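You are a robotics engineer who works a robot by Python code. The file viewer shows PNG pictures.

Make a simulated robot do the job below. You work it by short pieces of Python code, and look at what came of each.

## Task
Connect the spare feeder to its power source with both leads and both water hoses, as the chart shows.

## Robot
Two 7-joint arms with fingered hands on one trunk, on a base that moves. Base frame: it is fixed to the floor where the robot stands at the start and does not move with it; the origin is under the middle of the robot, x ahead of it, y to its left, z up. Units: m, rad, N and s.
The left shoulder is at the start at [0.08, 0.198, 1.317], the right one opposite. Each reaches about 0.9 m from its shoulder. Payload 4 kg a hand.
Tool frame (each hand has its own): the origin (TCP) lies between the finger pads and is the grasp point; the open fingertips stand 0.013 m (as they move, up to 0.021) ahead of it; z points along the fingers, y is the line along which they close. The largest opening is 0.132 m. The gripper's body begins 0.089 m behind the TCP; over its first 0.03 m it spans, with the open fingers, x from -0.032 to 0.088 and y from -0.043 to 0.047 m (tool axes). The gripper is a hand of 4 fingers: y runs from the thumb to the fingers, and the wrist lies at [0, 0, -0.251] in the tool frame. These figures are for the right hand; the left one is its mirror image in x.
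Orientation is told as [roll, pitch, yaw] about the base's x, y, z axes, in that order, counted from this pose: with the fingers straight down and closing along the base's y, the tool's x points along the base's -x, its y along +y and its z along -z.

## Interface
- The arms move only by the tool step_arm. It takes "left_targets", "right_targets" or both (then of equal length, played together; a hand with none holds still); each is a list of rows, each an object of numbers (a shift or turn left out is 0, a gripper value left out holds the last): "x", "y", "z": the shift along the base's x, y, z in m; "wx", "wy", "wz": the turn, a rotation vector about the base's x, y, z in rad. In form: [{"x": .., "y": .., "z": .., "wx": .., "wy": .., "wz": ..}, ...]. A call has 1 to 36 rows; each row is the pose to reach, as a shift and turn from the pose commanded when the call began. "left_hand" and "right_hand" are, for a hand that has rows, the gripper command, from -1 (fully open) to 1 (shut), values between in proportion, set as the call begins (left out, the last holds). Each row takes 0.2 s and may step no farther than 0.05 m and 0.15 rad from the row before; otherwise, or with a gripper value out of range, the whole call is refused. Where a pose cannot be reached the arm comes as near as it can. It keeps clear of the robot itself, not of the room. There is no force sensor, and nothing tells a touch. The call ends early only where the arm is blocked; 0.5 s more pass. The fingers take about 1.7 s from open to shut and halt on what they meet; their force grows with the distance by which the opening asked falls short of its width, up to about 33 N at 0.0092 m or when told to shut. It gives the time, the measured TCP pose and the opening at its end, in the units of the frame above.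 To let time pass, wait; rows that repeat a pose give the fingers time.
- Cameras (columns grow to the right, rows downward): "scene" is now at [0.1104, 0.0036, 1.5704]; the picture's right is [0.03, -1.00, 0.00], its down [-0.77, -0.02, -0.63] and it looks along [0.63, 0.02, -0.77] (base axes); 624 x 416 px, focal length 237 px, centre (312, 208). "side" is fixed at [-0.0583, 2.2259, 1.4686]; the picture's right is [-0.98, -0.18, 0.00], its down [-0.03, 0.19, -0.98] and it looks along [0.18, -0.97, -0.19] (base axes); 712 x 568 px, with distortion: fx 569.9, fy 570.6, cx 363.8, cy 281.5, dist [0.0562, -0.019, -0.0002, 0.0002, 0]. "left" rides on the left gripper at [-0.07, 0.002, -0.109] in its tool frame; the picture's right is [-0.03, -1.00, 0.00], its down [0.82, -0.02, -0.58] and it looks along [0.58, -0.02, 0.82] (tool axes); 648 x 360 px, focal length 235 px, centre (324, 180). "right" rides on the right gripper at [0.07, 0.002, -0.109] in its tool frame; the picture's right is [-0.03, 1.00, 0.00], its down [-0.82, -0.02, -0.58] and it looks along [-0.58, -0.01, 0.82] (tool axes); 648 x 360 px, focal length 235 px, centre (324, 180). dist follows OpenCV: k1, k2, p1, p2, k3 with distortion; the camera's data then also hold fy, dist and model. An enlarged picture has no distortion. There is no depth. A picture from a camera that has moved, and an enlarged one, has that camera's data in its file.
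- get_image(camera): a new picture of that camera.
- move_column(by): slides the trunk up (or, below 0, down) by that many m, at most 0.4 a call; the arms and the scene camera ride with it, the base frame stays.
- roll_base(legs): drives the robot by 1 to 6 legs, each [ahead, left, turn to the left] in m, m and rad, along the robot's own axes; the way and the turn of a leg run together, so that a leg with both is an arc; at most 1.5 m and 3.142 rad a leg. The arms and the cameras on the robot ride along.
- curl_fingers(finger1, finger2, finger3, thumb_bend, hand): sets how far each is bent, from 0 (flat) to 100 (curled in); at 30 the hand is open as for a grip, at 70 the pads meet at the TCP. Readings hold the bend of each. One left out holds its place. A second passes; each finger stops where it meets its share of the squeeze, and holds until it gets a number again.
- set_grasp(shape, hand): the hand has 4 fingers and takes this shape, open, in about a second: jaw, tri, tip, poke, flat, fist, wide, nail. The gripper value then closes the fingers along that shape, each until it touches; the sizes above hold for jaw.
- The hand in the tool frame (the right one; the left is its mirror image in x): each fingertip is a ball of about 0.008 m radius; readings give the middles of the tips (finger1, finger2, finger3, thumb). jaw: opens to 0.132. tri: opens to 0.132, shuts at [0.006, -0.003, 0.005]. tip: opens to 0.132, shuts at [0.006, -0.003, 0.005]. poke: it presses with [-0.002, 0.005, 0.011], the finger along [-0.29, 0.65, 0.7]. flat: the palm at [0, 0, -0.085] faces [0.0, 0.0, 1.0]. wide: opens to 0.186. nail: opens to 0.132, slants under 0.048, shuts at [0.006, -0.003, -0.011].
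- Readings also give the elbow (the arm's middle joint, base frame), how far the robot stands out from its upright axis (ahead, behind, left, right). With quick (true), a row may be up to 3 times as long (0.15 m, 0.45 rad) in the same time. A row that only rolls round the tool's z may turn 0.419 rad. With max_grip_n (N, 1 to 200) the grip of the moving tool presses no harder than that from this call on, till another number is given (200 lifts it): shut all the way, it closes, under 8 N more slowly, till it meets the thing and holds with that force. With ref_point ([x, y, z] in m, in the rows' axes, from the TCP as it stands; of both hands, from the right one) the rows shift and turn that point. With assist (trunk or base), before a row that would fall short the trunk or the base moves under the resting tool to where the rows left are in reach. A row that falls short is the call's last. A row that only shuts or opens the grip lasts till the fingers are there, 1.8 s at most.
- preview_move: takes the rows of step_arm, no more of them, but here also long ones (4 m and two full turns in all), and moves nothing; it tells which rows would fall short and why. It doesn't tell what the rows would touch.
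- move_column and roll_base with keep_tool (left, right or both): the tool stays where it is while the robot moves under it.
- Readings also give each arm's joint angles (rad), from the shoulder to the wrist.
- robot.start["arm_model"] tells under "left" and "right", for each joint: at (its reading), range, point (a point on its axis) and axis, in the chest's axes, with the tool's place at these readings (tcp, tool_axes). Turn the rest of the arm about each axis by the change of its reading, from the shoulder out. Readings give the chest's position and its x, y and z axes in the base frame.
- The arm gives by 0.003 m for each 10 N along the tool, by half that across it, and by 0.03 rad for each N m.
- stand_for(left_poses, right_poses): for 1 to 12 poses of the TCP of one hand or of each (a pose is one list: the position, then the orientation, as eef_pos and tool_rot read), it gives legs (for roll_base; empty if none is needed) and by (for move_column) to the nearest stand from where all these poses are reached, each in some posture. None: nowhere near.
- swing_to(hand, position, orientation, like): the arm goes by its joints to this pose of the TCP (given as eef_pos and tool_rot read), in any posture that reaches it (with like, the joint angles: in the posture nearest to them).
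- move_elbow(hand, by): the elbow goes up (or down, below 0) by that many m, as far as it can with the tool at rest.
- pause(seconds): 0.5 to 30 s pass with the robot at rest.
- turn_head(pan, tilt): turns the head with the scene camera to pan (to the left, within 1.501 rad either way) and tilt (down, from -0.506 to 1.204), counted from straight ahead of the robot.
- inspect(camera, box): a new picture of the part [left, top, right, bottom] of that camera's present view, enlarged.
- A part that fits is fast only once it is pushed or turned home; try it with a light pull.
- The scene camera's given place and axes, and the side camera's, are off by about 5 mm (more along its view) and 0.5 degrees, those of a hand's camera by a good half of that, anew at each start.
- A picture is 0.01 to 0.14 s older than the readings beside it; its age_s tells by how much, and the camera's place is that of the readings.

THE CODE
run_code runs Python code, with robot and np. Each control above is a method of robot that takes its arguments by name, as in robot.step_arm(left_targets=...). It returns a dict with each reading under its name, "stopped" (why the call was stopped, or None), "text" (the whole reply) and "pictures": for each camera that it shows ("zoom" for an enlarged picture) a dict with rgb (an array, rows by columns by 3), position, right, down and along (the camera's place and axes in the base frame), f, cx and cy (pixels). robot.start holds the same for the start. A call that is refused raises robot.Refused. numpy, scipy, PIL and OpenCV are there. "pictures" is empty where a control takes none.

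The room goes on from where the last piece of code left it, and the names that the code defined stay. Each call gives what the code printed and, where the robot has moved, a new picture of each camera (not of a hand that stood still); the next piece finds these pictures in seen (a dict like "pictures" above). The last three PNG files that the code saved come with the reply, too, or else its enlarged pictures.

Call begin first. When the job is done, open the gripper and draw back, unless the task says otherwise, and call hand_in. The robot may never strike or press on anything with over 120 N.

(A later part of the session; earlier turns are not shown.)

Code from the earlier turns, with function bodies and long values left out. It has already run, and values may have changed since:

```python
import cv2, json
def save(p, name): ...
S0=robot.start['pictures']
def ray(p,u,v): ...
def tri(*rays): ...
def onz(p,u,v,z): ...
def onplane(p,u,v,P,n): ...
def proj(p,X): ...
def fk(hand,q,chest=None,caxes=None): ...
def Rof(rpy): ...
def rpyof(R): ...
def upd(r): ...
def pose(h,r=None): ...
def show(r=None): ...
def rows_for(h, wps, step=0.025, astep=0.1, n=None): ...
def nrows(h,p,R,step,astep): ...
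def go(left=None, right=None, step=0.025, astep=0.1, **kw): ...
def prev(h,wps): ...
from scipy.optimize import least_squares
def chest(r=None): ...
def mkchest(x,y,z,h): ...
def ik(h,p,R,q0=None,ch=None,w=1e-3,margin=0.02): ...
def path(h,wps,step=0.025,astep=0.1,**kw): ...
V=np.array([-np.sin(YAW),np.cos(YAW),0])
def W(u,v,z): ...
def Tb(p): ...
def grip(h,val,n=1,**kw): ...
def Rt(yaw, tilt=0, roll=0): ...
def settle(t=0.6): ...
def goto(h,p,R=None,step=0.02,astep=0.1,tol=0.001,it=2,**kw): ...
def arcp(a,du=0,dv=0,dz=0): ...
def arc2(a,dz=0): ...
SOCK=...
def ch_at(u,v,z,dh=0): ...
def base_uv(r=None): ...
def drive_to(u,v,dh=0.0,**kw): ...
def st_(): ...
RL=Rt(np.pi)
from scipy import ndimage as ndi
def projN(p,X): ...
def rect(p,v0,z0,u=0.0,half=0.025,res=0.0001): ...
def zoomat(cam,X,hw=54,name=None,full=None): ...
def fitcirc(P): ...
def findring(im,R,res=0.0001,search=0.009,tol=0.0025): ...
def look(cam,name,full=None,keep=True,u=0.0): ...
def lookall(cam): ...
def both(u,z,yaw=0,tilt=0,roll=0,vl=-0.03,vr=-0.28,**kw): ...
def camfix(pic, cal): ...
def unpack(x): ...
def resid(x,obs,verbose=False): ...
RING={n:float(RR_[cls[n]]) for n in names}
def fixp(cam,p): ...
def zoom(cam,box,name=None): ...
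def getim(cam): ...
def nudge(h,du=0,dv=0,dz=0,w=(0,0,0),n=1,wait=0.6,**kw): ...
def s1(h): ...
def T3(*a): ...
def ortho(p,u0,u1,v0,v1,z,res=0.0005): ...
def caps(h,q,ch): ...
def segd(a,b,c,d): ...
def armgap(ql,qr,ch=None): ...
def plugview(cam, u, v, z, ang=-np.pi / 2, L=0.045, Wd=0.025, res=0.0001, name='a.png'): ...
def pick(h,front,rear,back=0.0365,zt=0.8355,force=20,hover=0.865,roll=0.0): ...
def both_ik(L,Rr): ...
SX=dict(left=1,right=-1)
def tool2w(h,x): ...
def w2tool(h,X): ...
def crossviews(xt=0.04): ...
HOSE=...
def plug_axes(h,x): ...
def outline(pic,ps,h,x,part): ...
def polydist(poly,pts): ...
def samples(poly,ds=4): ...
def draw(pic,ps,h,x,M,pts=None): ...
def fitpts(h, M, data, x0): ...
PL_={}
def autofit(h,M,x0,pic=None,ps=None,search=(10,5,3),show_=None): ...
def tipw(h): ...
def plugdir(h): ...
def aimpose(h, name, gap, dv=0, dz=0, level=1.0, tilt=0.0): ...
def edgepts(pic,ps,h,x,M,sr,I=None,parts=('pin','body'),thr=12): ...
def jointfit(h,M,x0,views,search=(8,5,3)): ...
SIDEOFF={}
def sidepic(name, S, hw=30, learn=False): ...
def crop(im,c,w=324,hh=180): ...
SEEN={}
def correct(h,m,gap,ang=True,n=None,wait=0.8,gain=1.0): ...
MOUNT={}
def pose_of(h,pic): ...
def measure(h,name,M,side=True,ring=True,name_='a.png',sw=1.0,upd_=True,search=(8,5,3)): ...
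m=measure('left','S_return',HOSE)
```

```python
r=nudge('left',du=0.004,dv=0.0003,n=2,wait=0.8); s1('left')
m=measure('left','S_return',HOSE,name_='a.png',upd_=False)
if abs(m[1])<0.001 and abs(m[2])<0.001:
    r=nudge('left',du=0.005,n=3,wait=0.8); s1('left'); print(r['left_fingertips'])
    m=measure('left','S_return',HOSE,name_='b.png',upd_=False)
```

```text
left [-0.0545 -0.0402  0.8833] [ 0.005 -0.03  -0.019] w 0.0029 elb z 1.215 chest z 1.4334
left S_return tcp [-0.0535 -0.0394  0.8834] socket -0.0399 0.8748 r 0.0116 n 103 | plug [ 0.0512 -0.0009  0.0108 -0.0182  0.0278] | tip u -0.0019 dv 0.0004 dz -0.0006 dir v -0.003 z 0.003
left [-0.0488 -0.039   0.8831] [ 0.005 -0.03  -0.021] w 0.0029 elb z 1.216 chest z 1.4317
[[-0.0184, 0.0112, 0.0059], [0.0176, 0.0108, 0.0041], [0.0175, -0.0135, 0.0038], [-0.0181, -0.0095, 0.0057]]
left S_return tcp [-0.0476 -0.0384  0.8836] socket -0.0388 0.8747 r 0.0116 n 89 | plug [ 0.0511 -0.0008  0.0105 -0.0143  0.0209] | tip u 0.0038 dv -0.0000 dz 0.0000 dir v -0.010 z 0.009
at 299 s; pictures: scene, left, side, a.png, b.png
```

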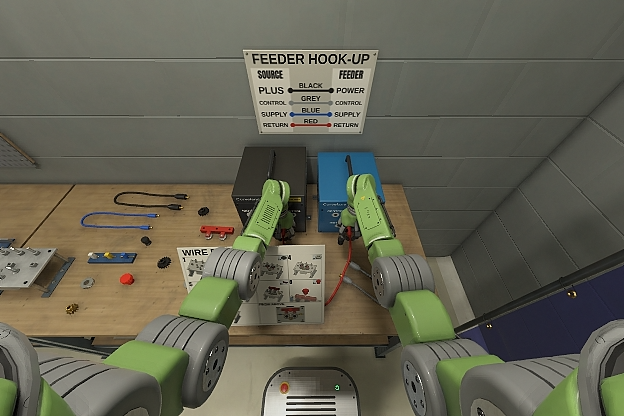

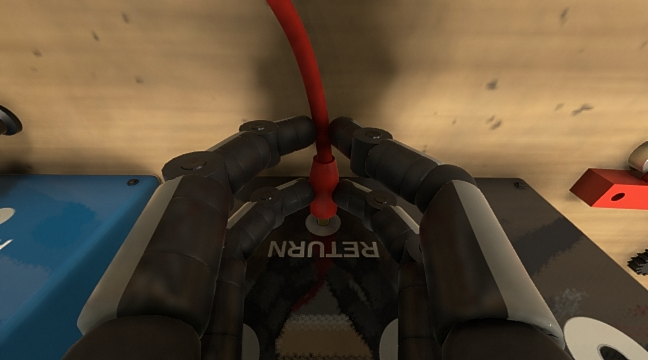

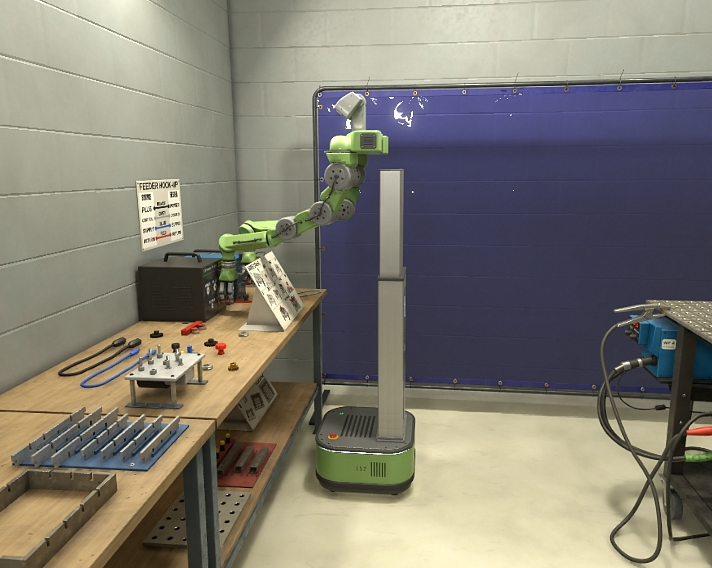

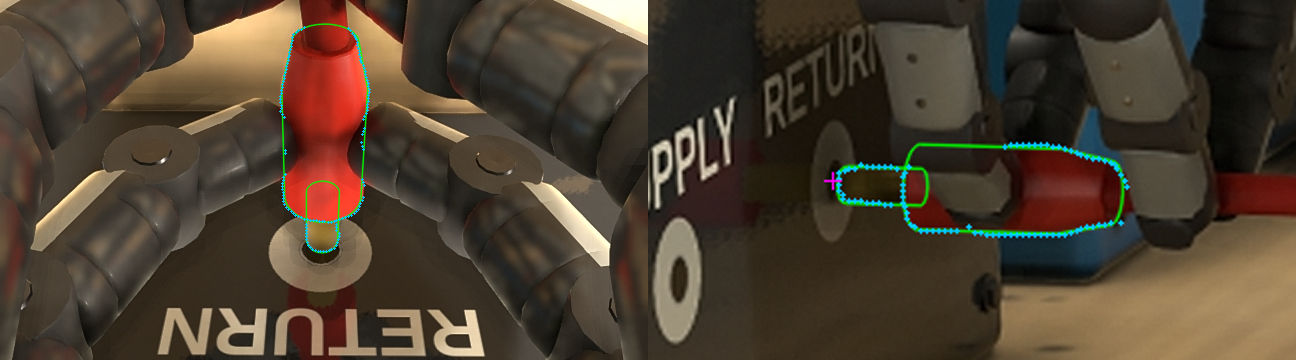

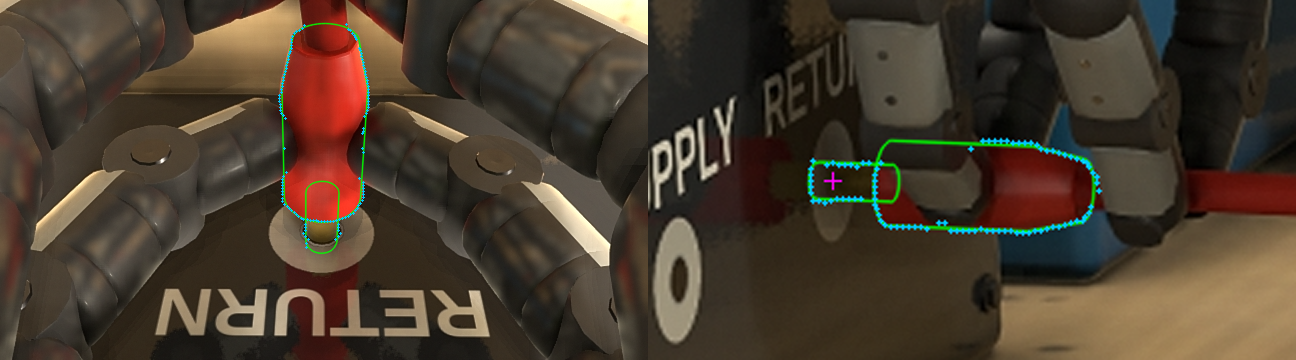

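```python
r=nudge('left',du=0.006,n=3,wait=0.6); s1('left')
m=measure('left','S_return',HOSE,name_='a.png',upd_=False)
r=nudge('left',du=0.006,n=3,wait=0.8); s1('left'); print(r['left_fingertips'])
m=measure('left','S_return',HOSE,name_='b.png',upd_=False)
```

```text
left [-0.0426 -0.0393  0.8822] [ 0.005 -0.03  -0.019] w 0.0029 elb z 1.217 chest z 1.4332
left S_return tcp [-0.0419 -0.0391  0.8838] socket -0.0394 0.8755 r 0.0116 n 86 | plug [ 0.0507 -0.0012  0.0099 -0.0241  0.0172] | tip u 0.0091 dv 0.0003 dz -0.0001 dir v 0.000 z 0.013
left [-0.0402 -0.0407  0.8823] [ 0.004 -0.024 -0.02 ] w 0.0029 elb z 1.224 chest z 1.4325
[[-0.0184, 0.0112, 0.0059], [0.0176, 0.0108, 0.0041], [0.0175, -0.0135, 0.0038], [-0.0181, -0.0095, 0.0057]]
left S_return tcp [-0.0404 -0.0391  0.8843] socket -0.0392 0.8756 r 0.0116 n 86 | plug [ 0.0507 -0.0014  0.0102 -0.0292  0.0135] | tip u 0.0106 dv 0.0004 dz -0.0001 dir v 0.008 z 0.013
at 302 s; pictures: scene, left, side, a.png, b.png
```

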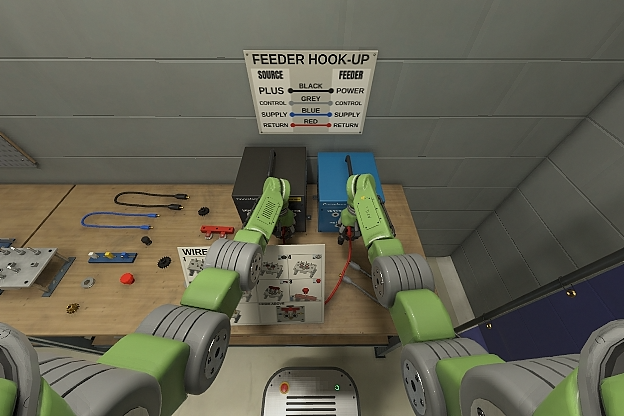

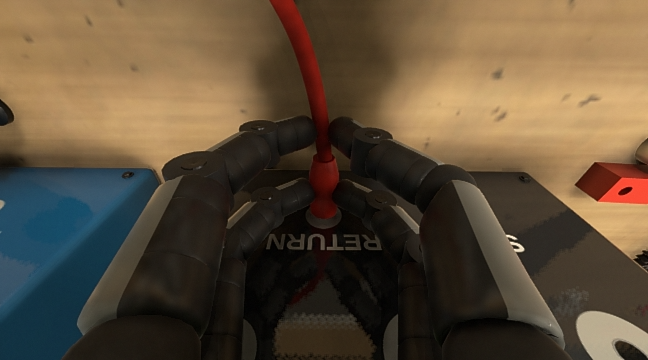

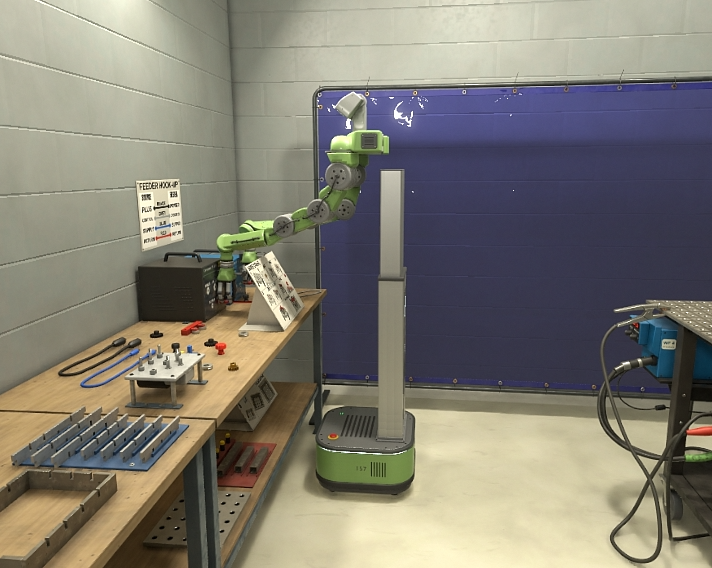

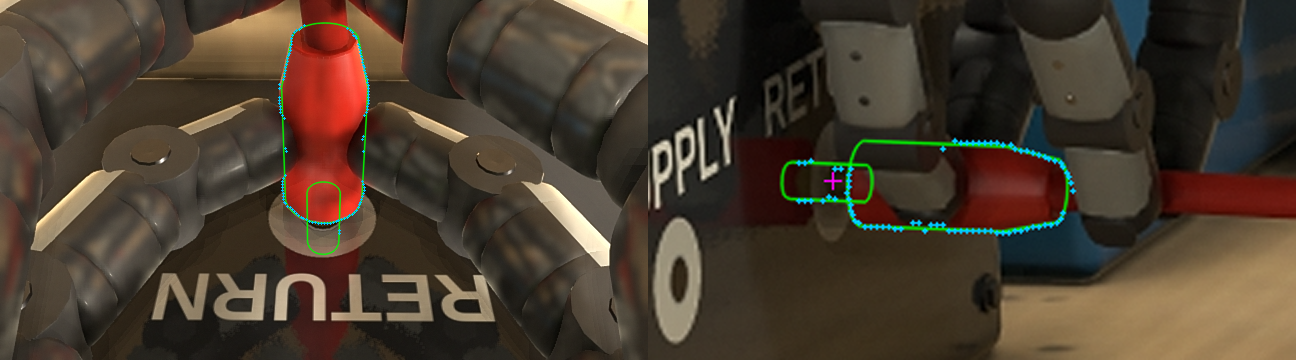

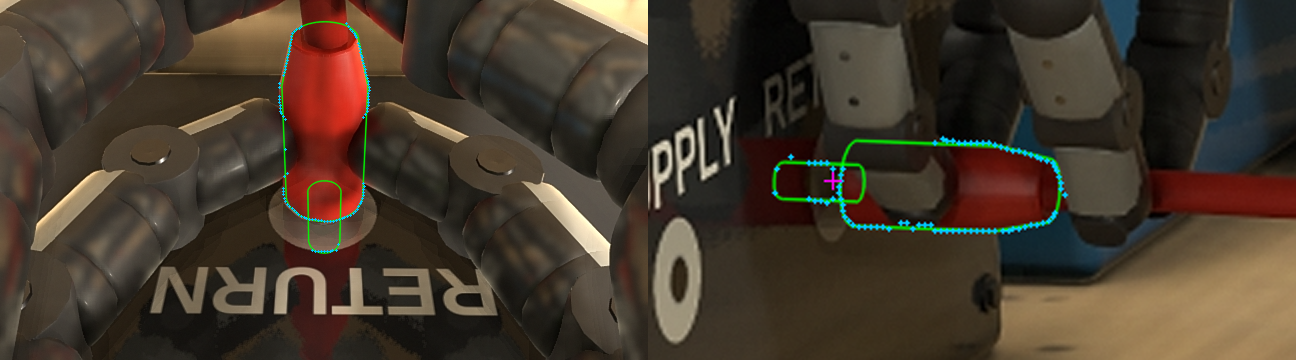

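```python
for i in range(3):
    r=nudge('left',du=0.002,n=1,wait=0.6); s1('left')
    m=measure('left','S_return',HOSE,name_='abc'[i]+'.png',upd_=False)
    if m[0]>0.0138: break
print(r['left_fingertips'],r['left_joint angles'])
```

```text
left [-0.0397 -0.0407  0.8822] [ 0.004 -0.022 -0.02 ] w 0.0029 elb z 1.226 chest z 1.4326
left S_return tcp [-0.0403 -0.0385  0.8838] socket -0.0386 0.8746 r 0.0117 n 87 | plug [ 0.051  -0.0015  0.0104 -0.0298  0.0073] | tip u 0.0109 dv 0.0005 dz -0.0000 dir v 0.009 z 0.015
left [-0.0364 -0.0404  0.8822] [ 0.004 -0.024 -0.02 ] w 0.0029 elb z 1.232 chest z 1.4326
left S_return tcp [-0.0349 -0.0389  0.8843] socket -0.0391 0.8763 r 0.0115 n 66 | plug [ 0.0495 -0.001   0.0095 -0.0218  0.0265] | tip u 0.0149 dv 0.0001 dz -0.0002 dir v 0.001 z -0.001
[[-0.0184, 0.0112, 0.0059], [0.0176, 0.0108, 0.0041], [0.0175, -0.0135, 0.0038], [-0.0181, -0.0095, 0.0057]] [-0.164, 0.597, 0.374, 0.405, 2.655, 1.614, 1.234]
at 304 s; pictures: scene, left, side, a.png, b.png
```

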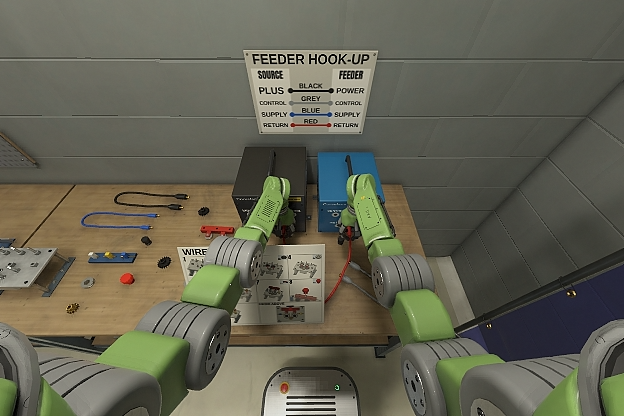

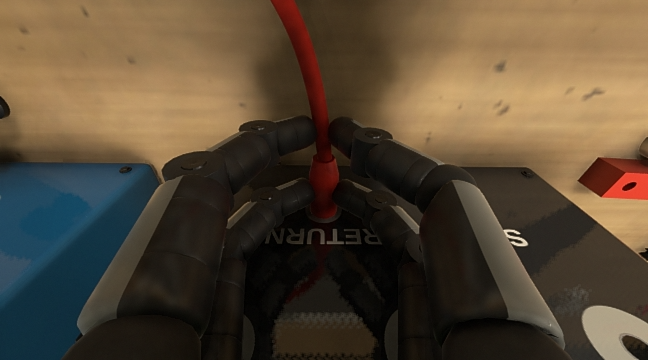

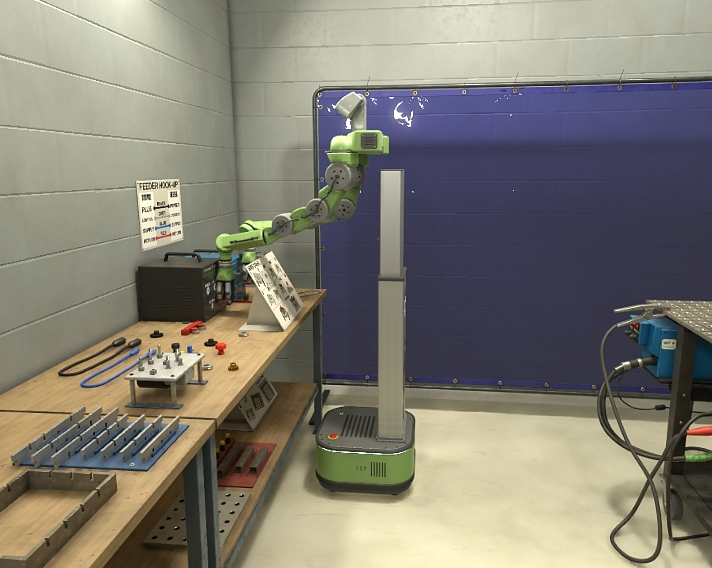

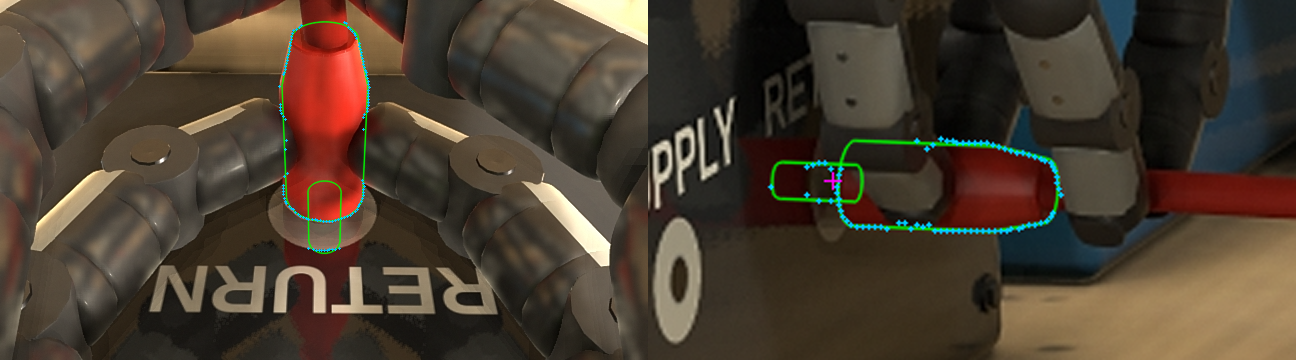

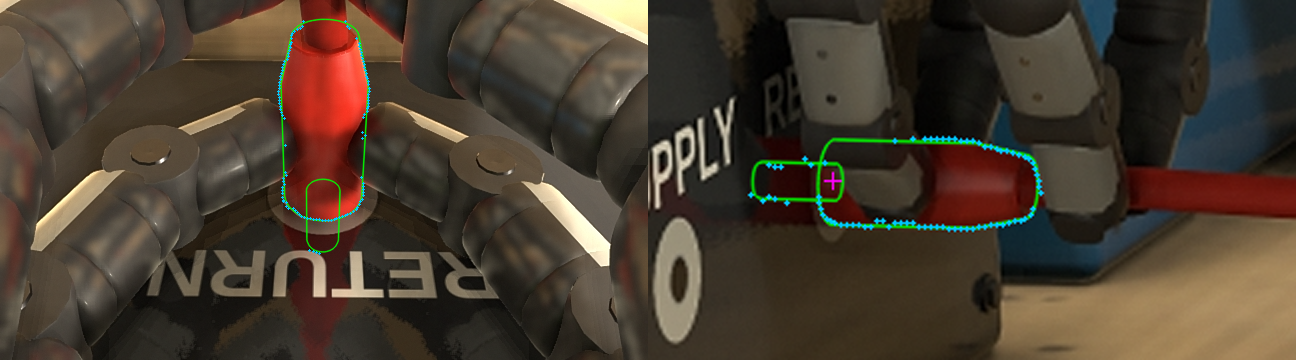

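```python
r=nudge('left',du=-0.003,n=2,wait=0.5); s1('left')
r=nudge('left',du=-0.002,n=2,wait=0.6); s1('left')
m=measure('left','S_return',HOSE,name_='a.png',upd_=False)
r=nudge('left',du=0.002,n=2,wait=0.5); s1('left')
r=grip('left',0.45); r=settle(1.0); s1('left')
m=measure('left','S_return',HOSE,name_='b.png',upd_=False)
```

```text
left [-0.0366 -0.0404  0.8822] [ 0.003 -0.029 -0.02 ] w 0.0029 elb z 1.224 chest z 1.4336
left [-0.0368 -0.0405  0.8824] [ 0.004 -0.03  -0.021] w 0.0029 elb z 1.225 chest z 1.4335
left S_return tcp [-0.0361 -0.0379  0.8833] socket -0.0380 0.8744 r 0.0116 n 68 | plug [ 0.0508 -0.0006  0.0106 -0.0127  0.0312] | tip u 0.0150 dv -0.0004 dz -0.0000 dir v -0.010 z 0.000
left [-0.0367 -0.0407  0.8823] [ 0.005 -0.028 -0.017] w 0.0027 elb z 1.229 chest z 1.4336
left [-0.0346 -0.0405  0.8829] [ 0.005 -0.028 -0.019] w 0.0363 elb z 1.229 chest z 1.4336
left S_return tcp [-0.0346 -0.0384  0.8842] socket -0.0384 0.8745 r 0.0117 n 87 | plug [ 0.049  -0.0014  0.0109 -0.037   0.024 ] | tip u 0.0147 dv 0.0003 dz 0.0002 dir v 0.014 z 0.005
at 310 s; pictures: scene, left, side, a.png, b.png
```

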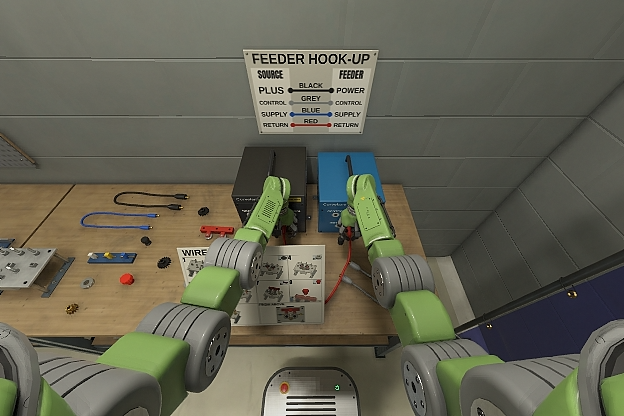

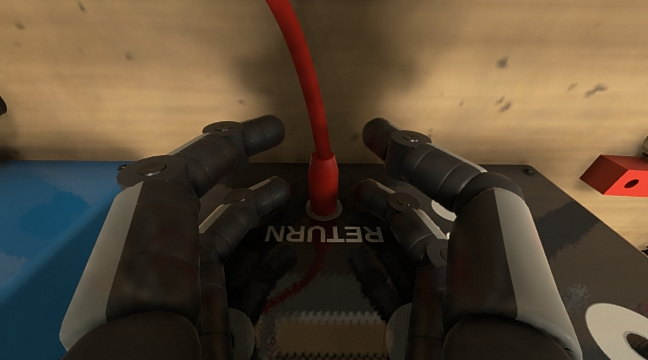

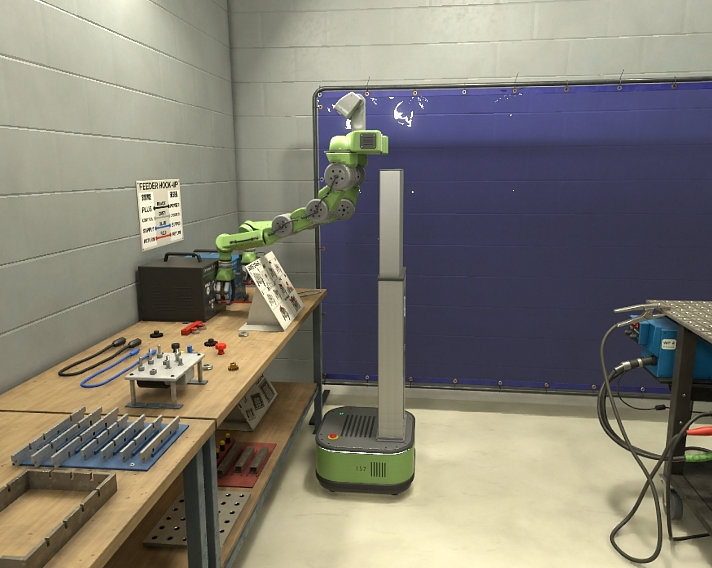

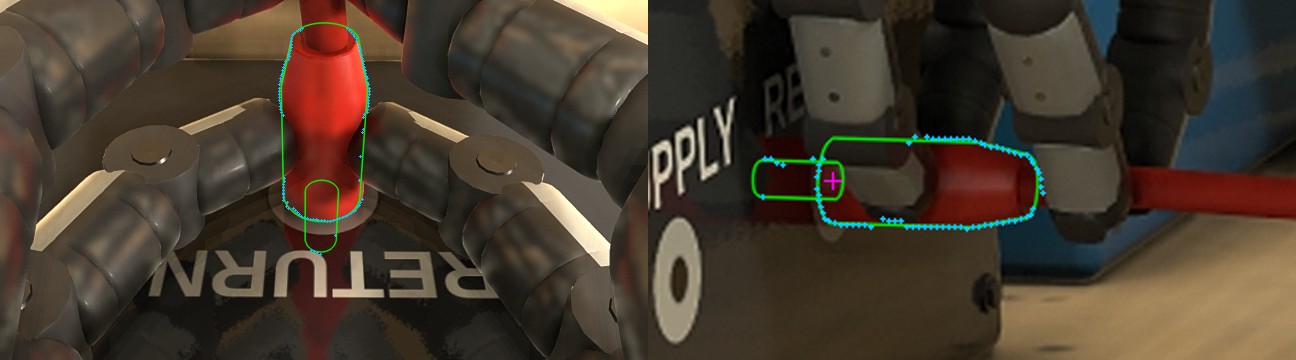

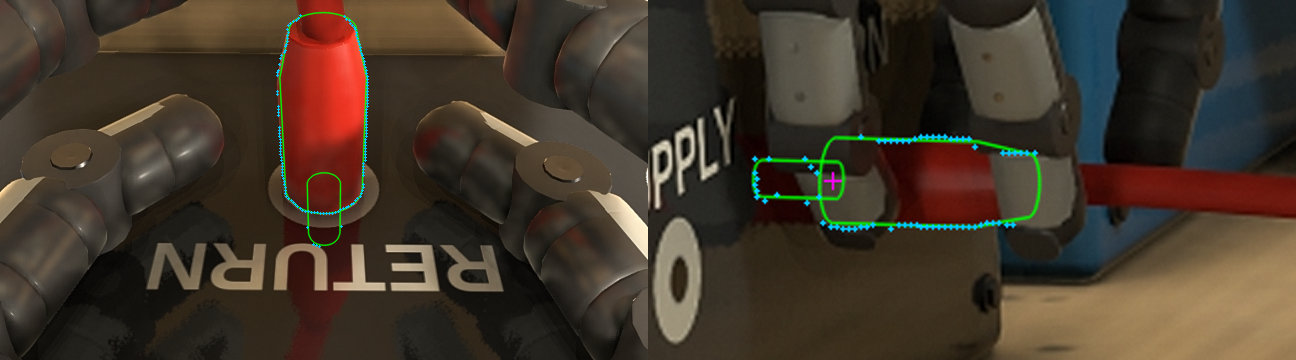

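```python
r=nudge('left',du=-0.008,dz=0.035,n=5,wait=0)
r=go(left=(W(-0.07,-0.04,1.0),RL),step=0.015)
r=go(left=(W(-0.10,-0.08,1.13),RL),step=0.02)
r=go(left=(W(-0.15,-0.10,1.15),Rt(np.pi,-0.3)),step=0.02); r=settle(1.0); st_()
zoom('left',[100,0,500,222],'a.png');
```

```text
left off by [ 0.0013  0.0012 -0.0031] 0.003
left off by [ 0.0071  0.0041 -0.0046] 0.056
left uvz [-0.1424 -0.0959  1.1452] rotvec(u,v,z) [ 0.003  0.244 -0.001] w 0.0363 q [-0.283, 0.349, 1.457, 0.016, 1.944, 2.834, 0.609] elbow [-0.377 -0.012  1.348]
right uvz [-0.0663 -0.298   0.919 ] rotvec(u,v,z) [ 0.001 -0.    -0.001] w 0.0022 q [-0.093, 0.274, 0.819, 0.415, 2.571, 1.822, 1.094] elbow [-0.37  -0.327  1.228]
base [-0.6607 -0.1483  0.001 ] chest z 1.4336 t 317.2
at 317 s; pictures: scene, left, side, a.png
```

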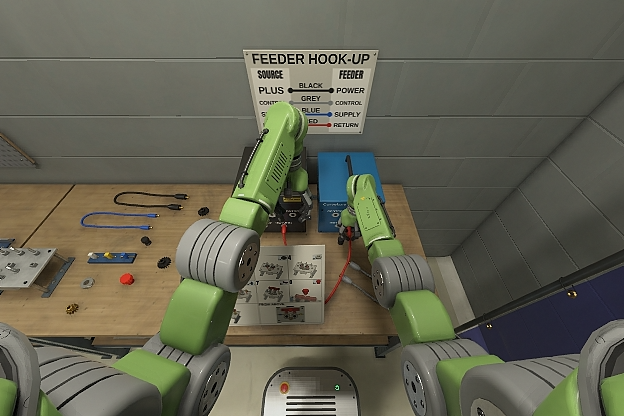

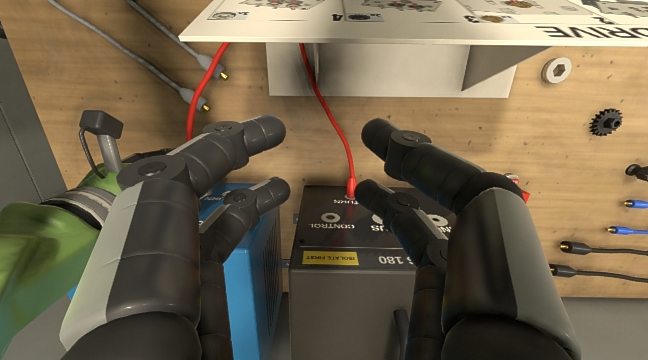

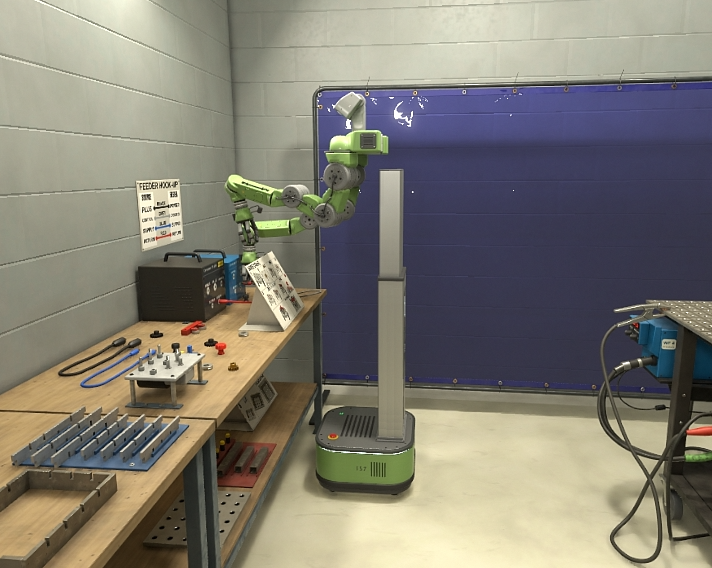

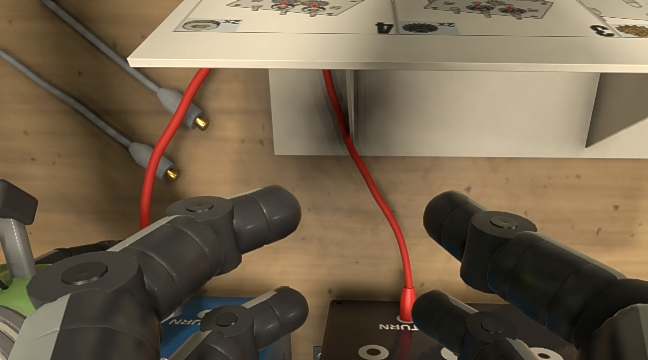

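```python
r=go(left=(W(-0.09,0.0,1.15),RL),step=0.02)
r=grip('right',1.0,max_grip_n=33)
PL_['right']=np.array([-0.0485,0.0009,0.0105,0.0,0.02])
p,R=aimpose('right','F_return',0.014)
r=go(right=(p+[0,0,0.02],R),step=0.008)
r=goto('right',p,R,step=0.006); s1('right')
m=measure('right','F_return',HOSE,search=(12,8,5,3))
```

```text
left off by [0.0025 0.002  0.0001] 0.006
right [-0.0629 -0.2605  0.8831] [ 0.005 -0.014 -0.004] w 0.0007 elb z 1.219 chest z 1.4315
side ring (44, np.float64(-0.2579177790945023), np.float64(0.8819409795825149))
right F_return tcp [-0.0622 -0.2588  0.8821] socket -0.2607 0.8733 r 0.0116 n 120 | plug [-0.0469 -0.0017  0.0091 -0.0242 -0.1283] | tip u -0.0152 dv 0.0001 dz 0.0005 dir v -0.029 z 0.144
at 325 s; pictures: scene, right, left, side, a.png
```

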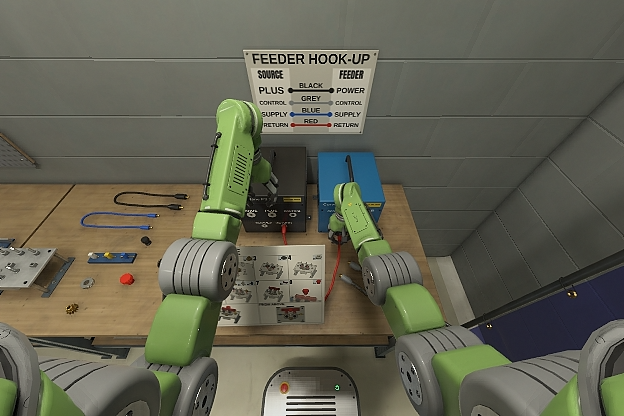

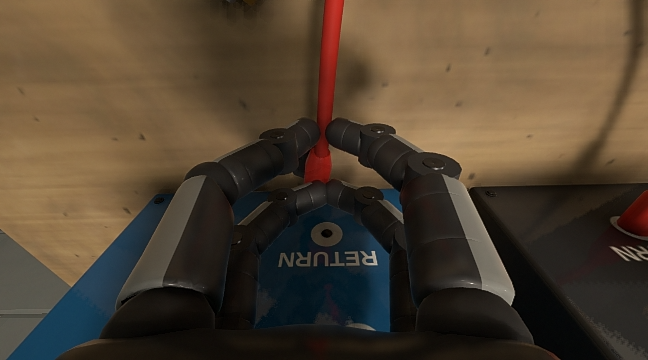

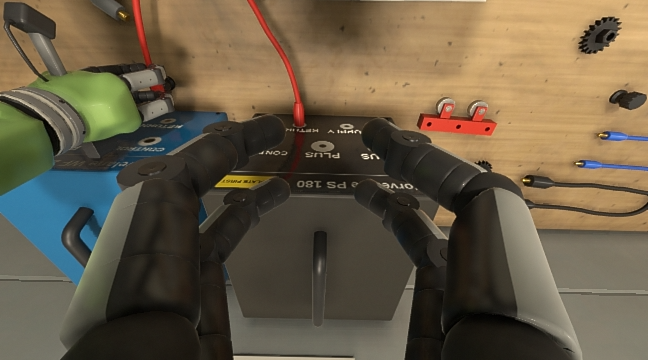

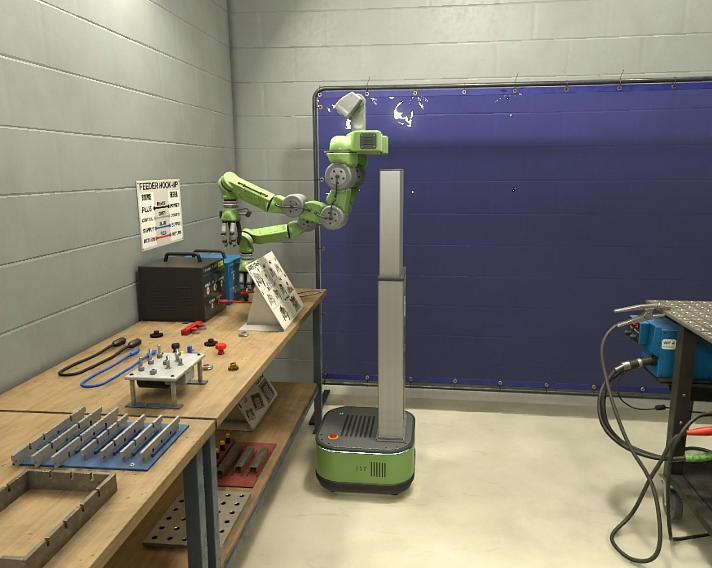

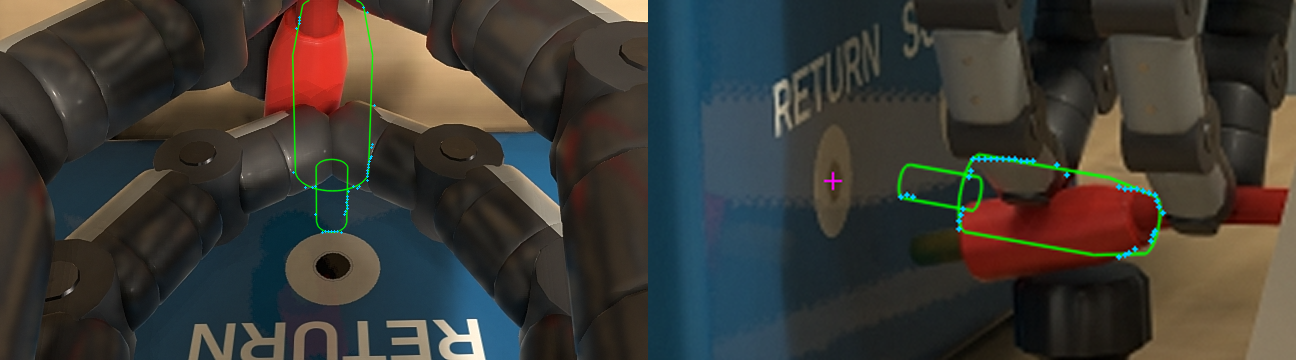

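```python
r=nudge('right',dz=0.025,n=4,wait=0.5); print(r['right_bend'],r['right_fingertips'])
r=upd(robot.curl_fingers(hand='right',finger2=58,finger3=58)); r=settle(0.5); print(r['right_bend'],r['right_fingertips'])
zoom('right',[264,125,384,245],'a.png')
zoomat('side',W(-0.04,-0.26,0.885),hw=24,full=S0['side'],name='b.png');
```

```text
[69.0, 71.0, 73.0, 70.0] [[0.0174, 0.0105, 0.0065], [-0.0187, 0.0067, 0.0016], [-0.0181, -0.0038, 0.0023], [0.019, -0.0074, 0.0054]]
[69.0, 57.0, 57.0, 70.0] [[0.0174, 0.0105, 0.0065], [-0.0188, 0.0288, 0.005], [-0.018, -0.0301, 0.0046], [0.019, -0.0074, 0.0054]]
at 329 s; pictures: scene, right, side, a.png, b.png
```

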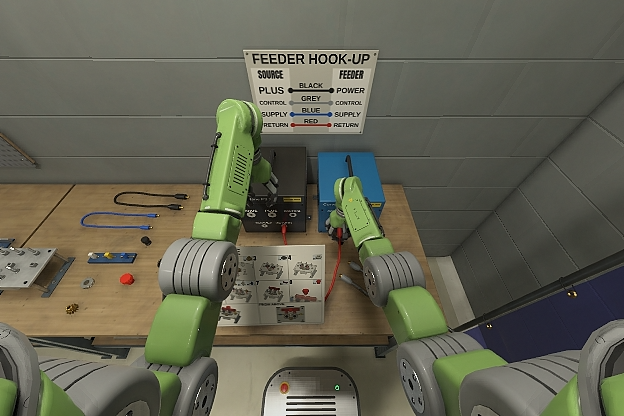

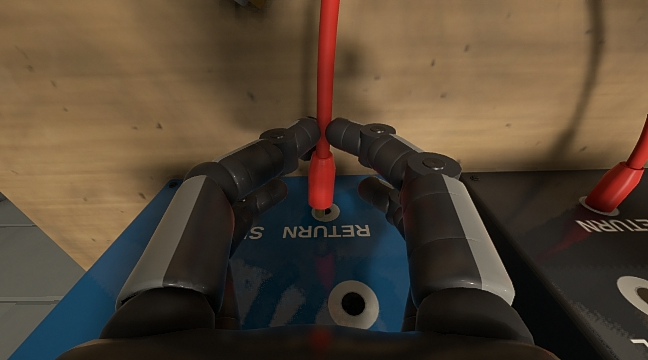

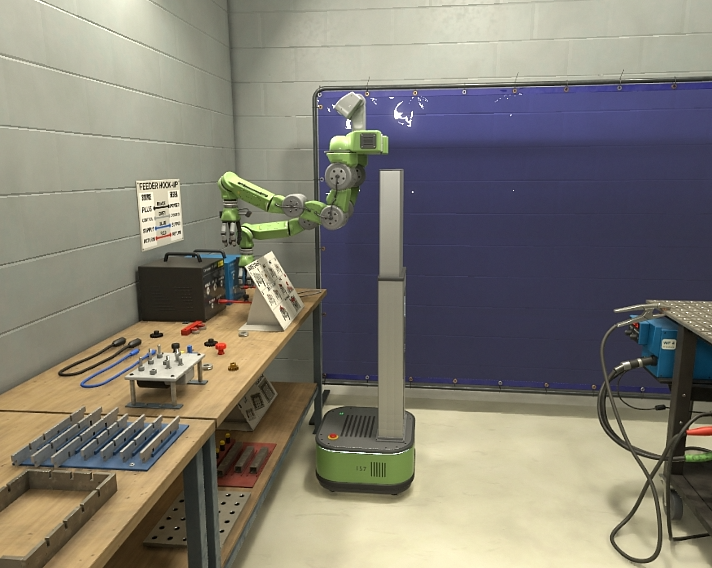

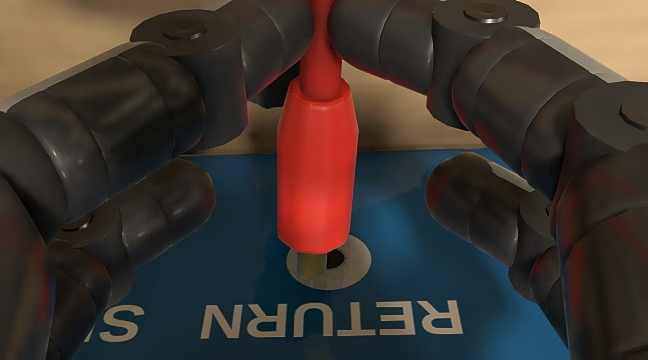

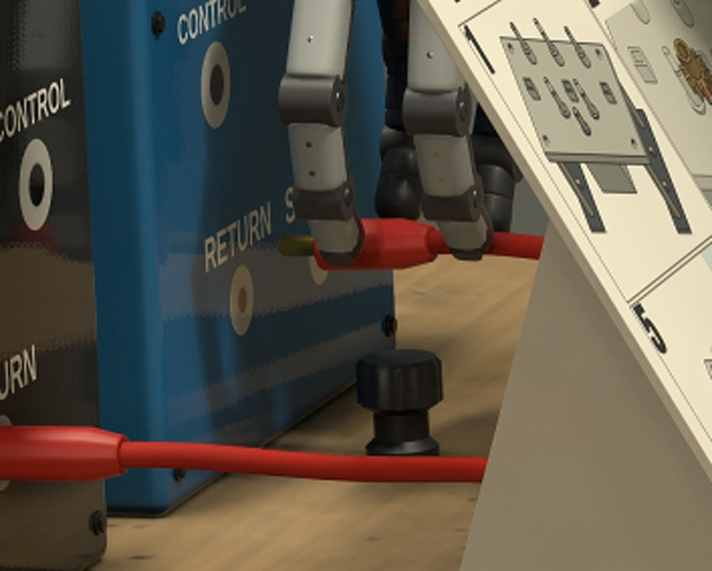

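```python
SIDEOFF.pop('F_return',None)
PL_['right']=np.array([-0.046,-0.003,0.017,-0.06,0.15])
m=measure('right','F_return',HOSE,search=(14,8,5,3),ring=False)
```

```text
side ring (47, np.float64(-0.2584785844537877), np.float64(0.8818449114183162))
right F_return tcp [-0.063  -0.2584  0.9084] socket -0.2607 0.8733 ring not seen | plug [-0.0508 -0.0068  0.0178 -0.0681  0.0692] | tip u -0.0120 dv -0.0045 dz 0.0180 dir v -0.070 z -0.055
at 329 s; pictures: a.png
```

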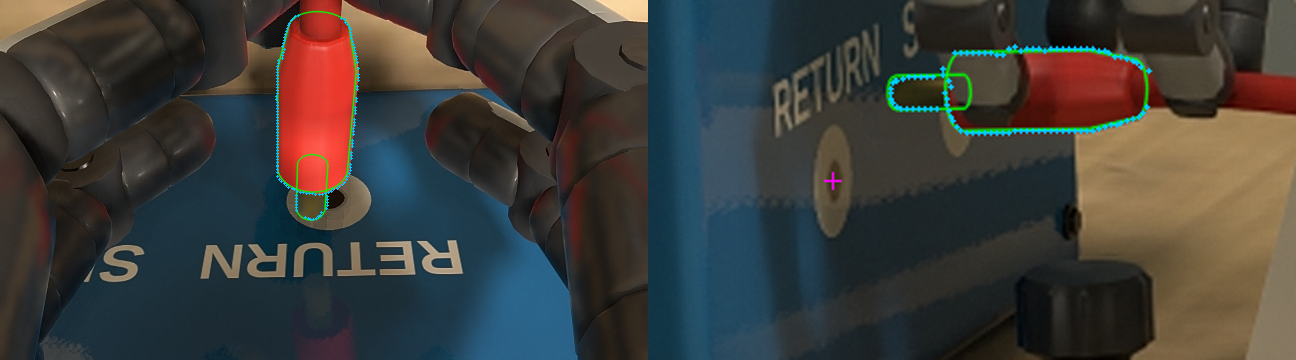

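```python
r=correct('right',(m[0],m[1],m[2]-0.002,m[3],m[4]-0.03),0.010); s1('right')
m=measure('right','F_return',HOSE,search=(14,8,5,3))
m=measure('right','F_return',HOSE,search=(8,5,3))
```

```text
right [-0.0627 -0.2598  0.8873] [ 0.005 -0.1    0.065] w 0.0028 elb z 1.208 chest z 1.4315
right F_return tcp [-0.0642 -0.2594  0.887 ] socket -0.2620 0.8728 r 0.0117 n 107 | plug [-0.0509 -0.0072  0.0191 -0.0702  0.0879] | tip u -0.0112 dv -0.0011 dz 0.0005 dir v -0.005 z 0.014
right F_return tcp [-0.0642 -0.2594  0.887 ] socket -0.2620 0.8728 r 0.0117 n 107 | plug [-0.051  -0.0071  0.019  -0.0694  0.0866] | tip u -0.0112 dv -0.0010 dz 0.0005 dir v -0.004 z 0.015
at 331 s; pictures: scene, right, side, a.png
```

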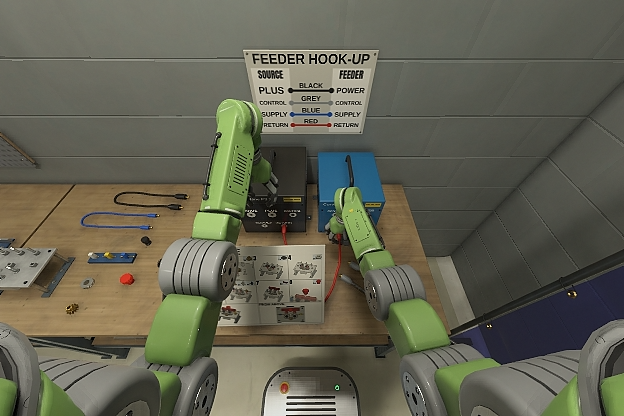

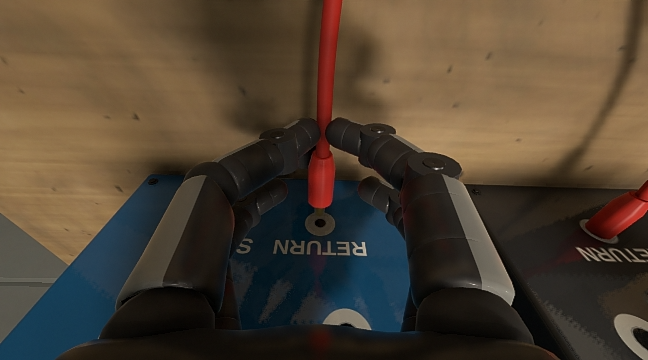

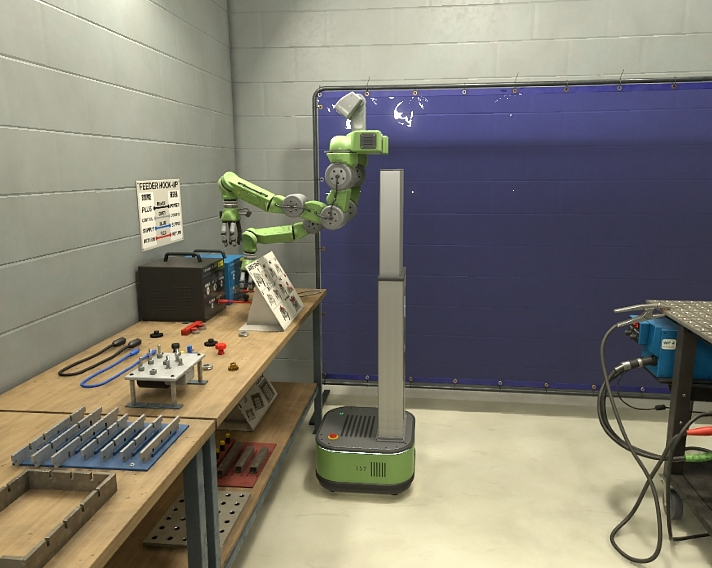

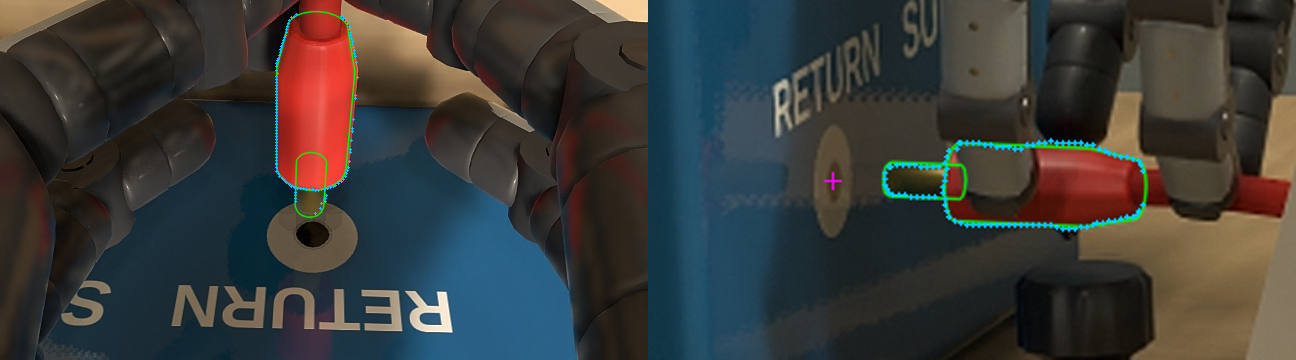

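```python
r=correct('right',m,0.003,ang=False); s1('right')
m=measure('right','F_return',HOSE)
r=correct('right',m,0.0015,ang=False); s1('right')
m=measure('right','F_return',HOSE)
if abs(m[1])<0.0008 and abs(m[2])<0.0008:
    r=nudge('right',du=0.006,n=3,wait=0.8); s1('right')
    m=measure('right','F_return',HOSE,name_='b.png',upd_=False)
```

```text
right [-0.0531 -0.2595  0.8878] [ 0.005 -0.1    0.065] w 0.0028 elb z 1.213 chest z 1.4315
right F_return tcp [-0.0536 -0.2574  0.8879] socket -0.2612 0.8743 r 0.0116 n 97 | plug [-0.0503 -0.0071  0.0189 -0.08    0.1027] | tip u -0.0013 dv 0.0003 dz -0.0002 dir v -0.013 z -0.002
right [-0.0543 -0.26    0.887 ] [ 0.005 -0.1    0.065] w 0.0028 elb z 1.211 chest z 1.4315
right F_return tcp [-0.0553 -0.2577  0.8864] socket -0.2609 0.8738 r 0.0117 n 105 | plug [-0.0506 -0.0069  0.019  -0.074   0.0965] | tip u -0.0028 dv -0.0002 dz -0.0012 dir v -0.009 z 0.004
at 334 s; pictures: scene, right, side, a.png
```

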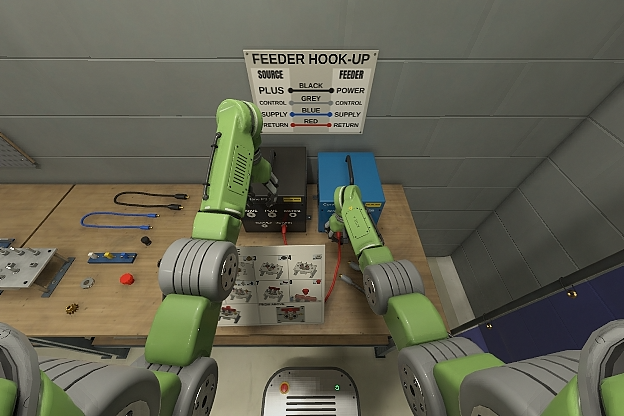

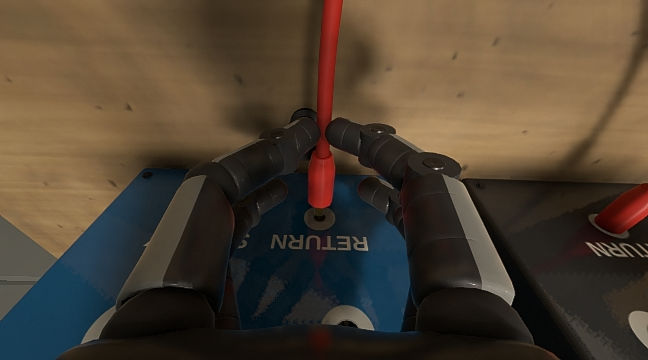

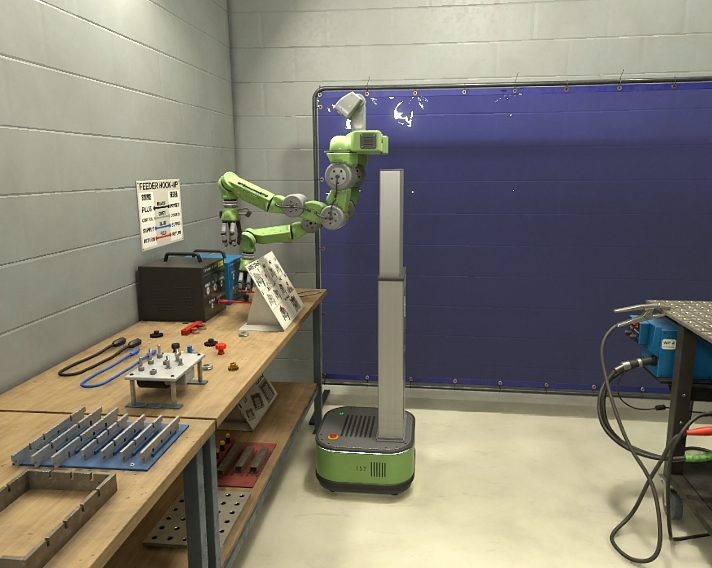

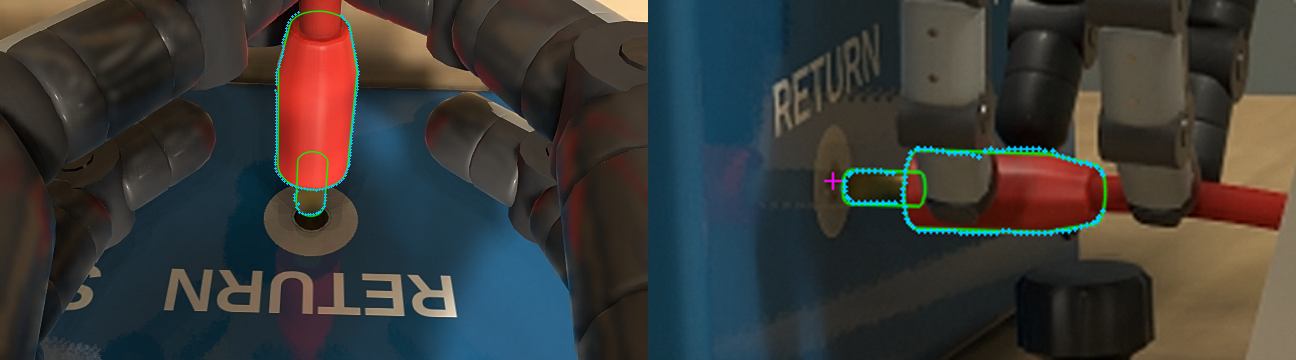

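```python
r=nudge('right',du=0.002,dz=0.0008,n=2,wait=0.8); s1('right')
m=measure('right','F_return',HOSE)
if abs(m[1])<0.001 and abs(m[2])<0.001:
    r=nudge('right',du=0.006,n=3,wait=0.8); s1('right')
    m=measure('right','F_return',HOSE,name_='b.png',upd_=False)
```

```text
right [-0.0524 -0.2595  0.8875] [ 0.005 -0.1    0.065] w 0.0028 elb z 1.214 chest z 1.4315
right F_return tcp [-0.0537 -0.2579  0.8869] socket -0.2606 0.8731 r 0.0117 n 96 | plug [-0.0509 -0.0073  0.0194 -0.0814  0.0981] | tip u -0.0008 dv -0.0012 dz -0.0004 dir v -0.016 z 0.002
at 336 s; pictures: scene, side, a.png
```

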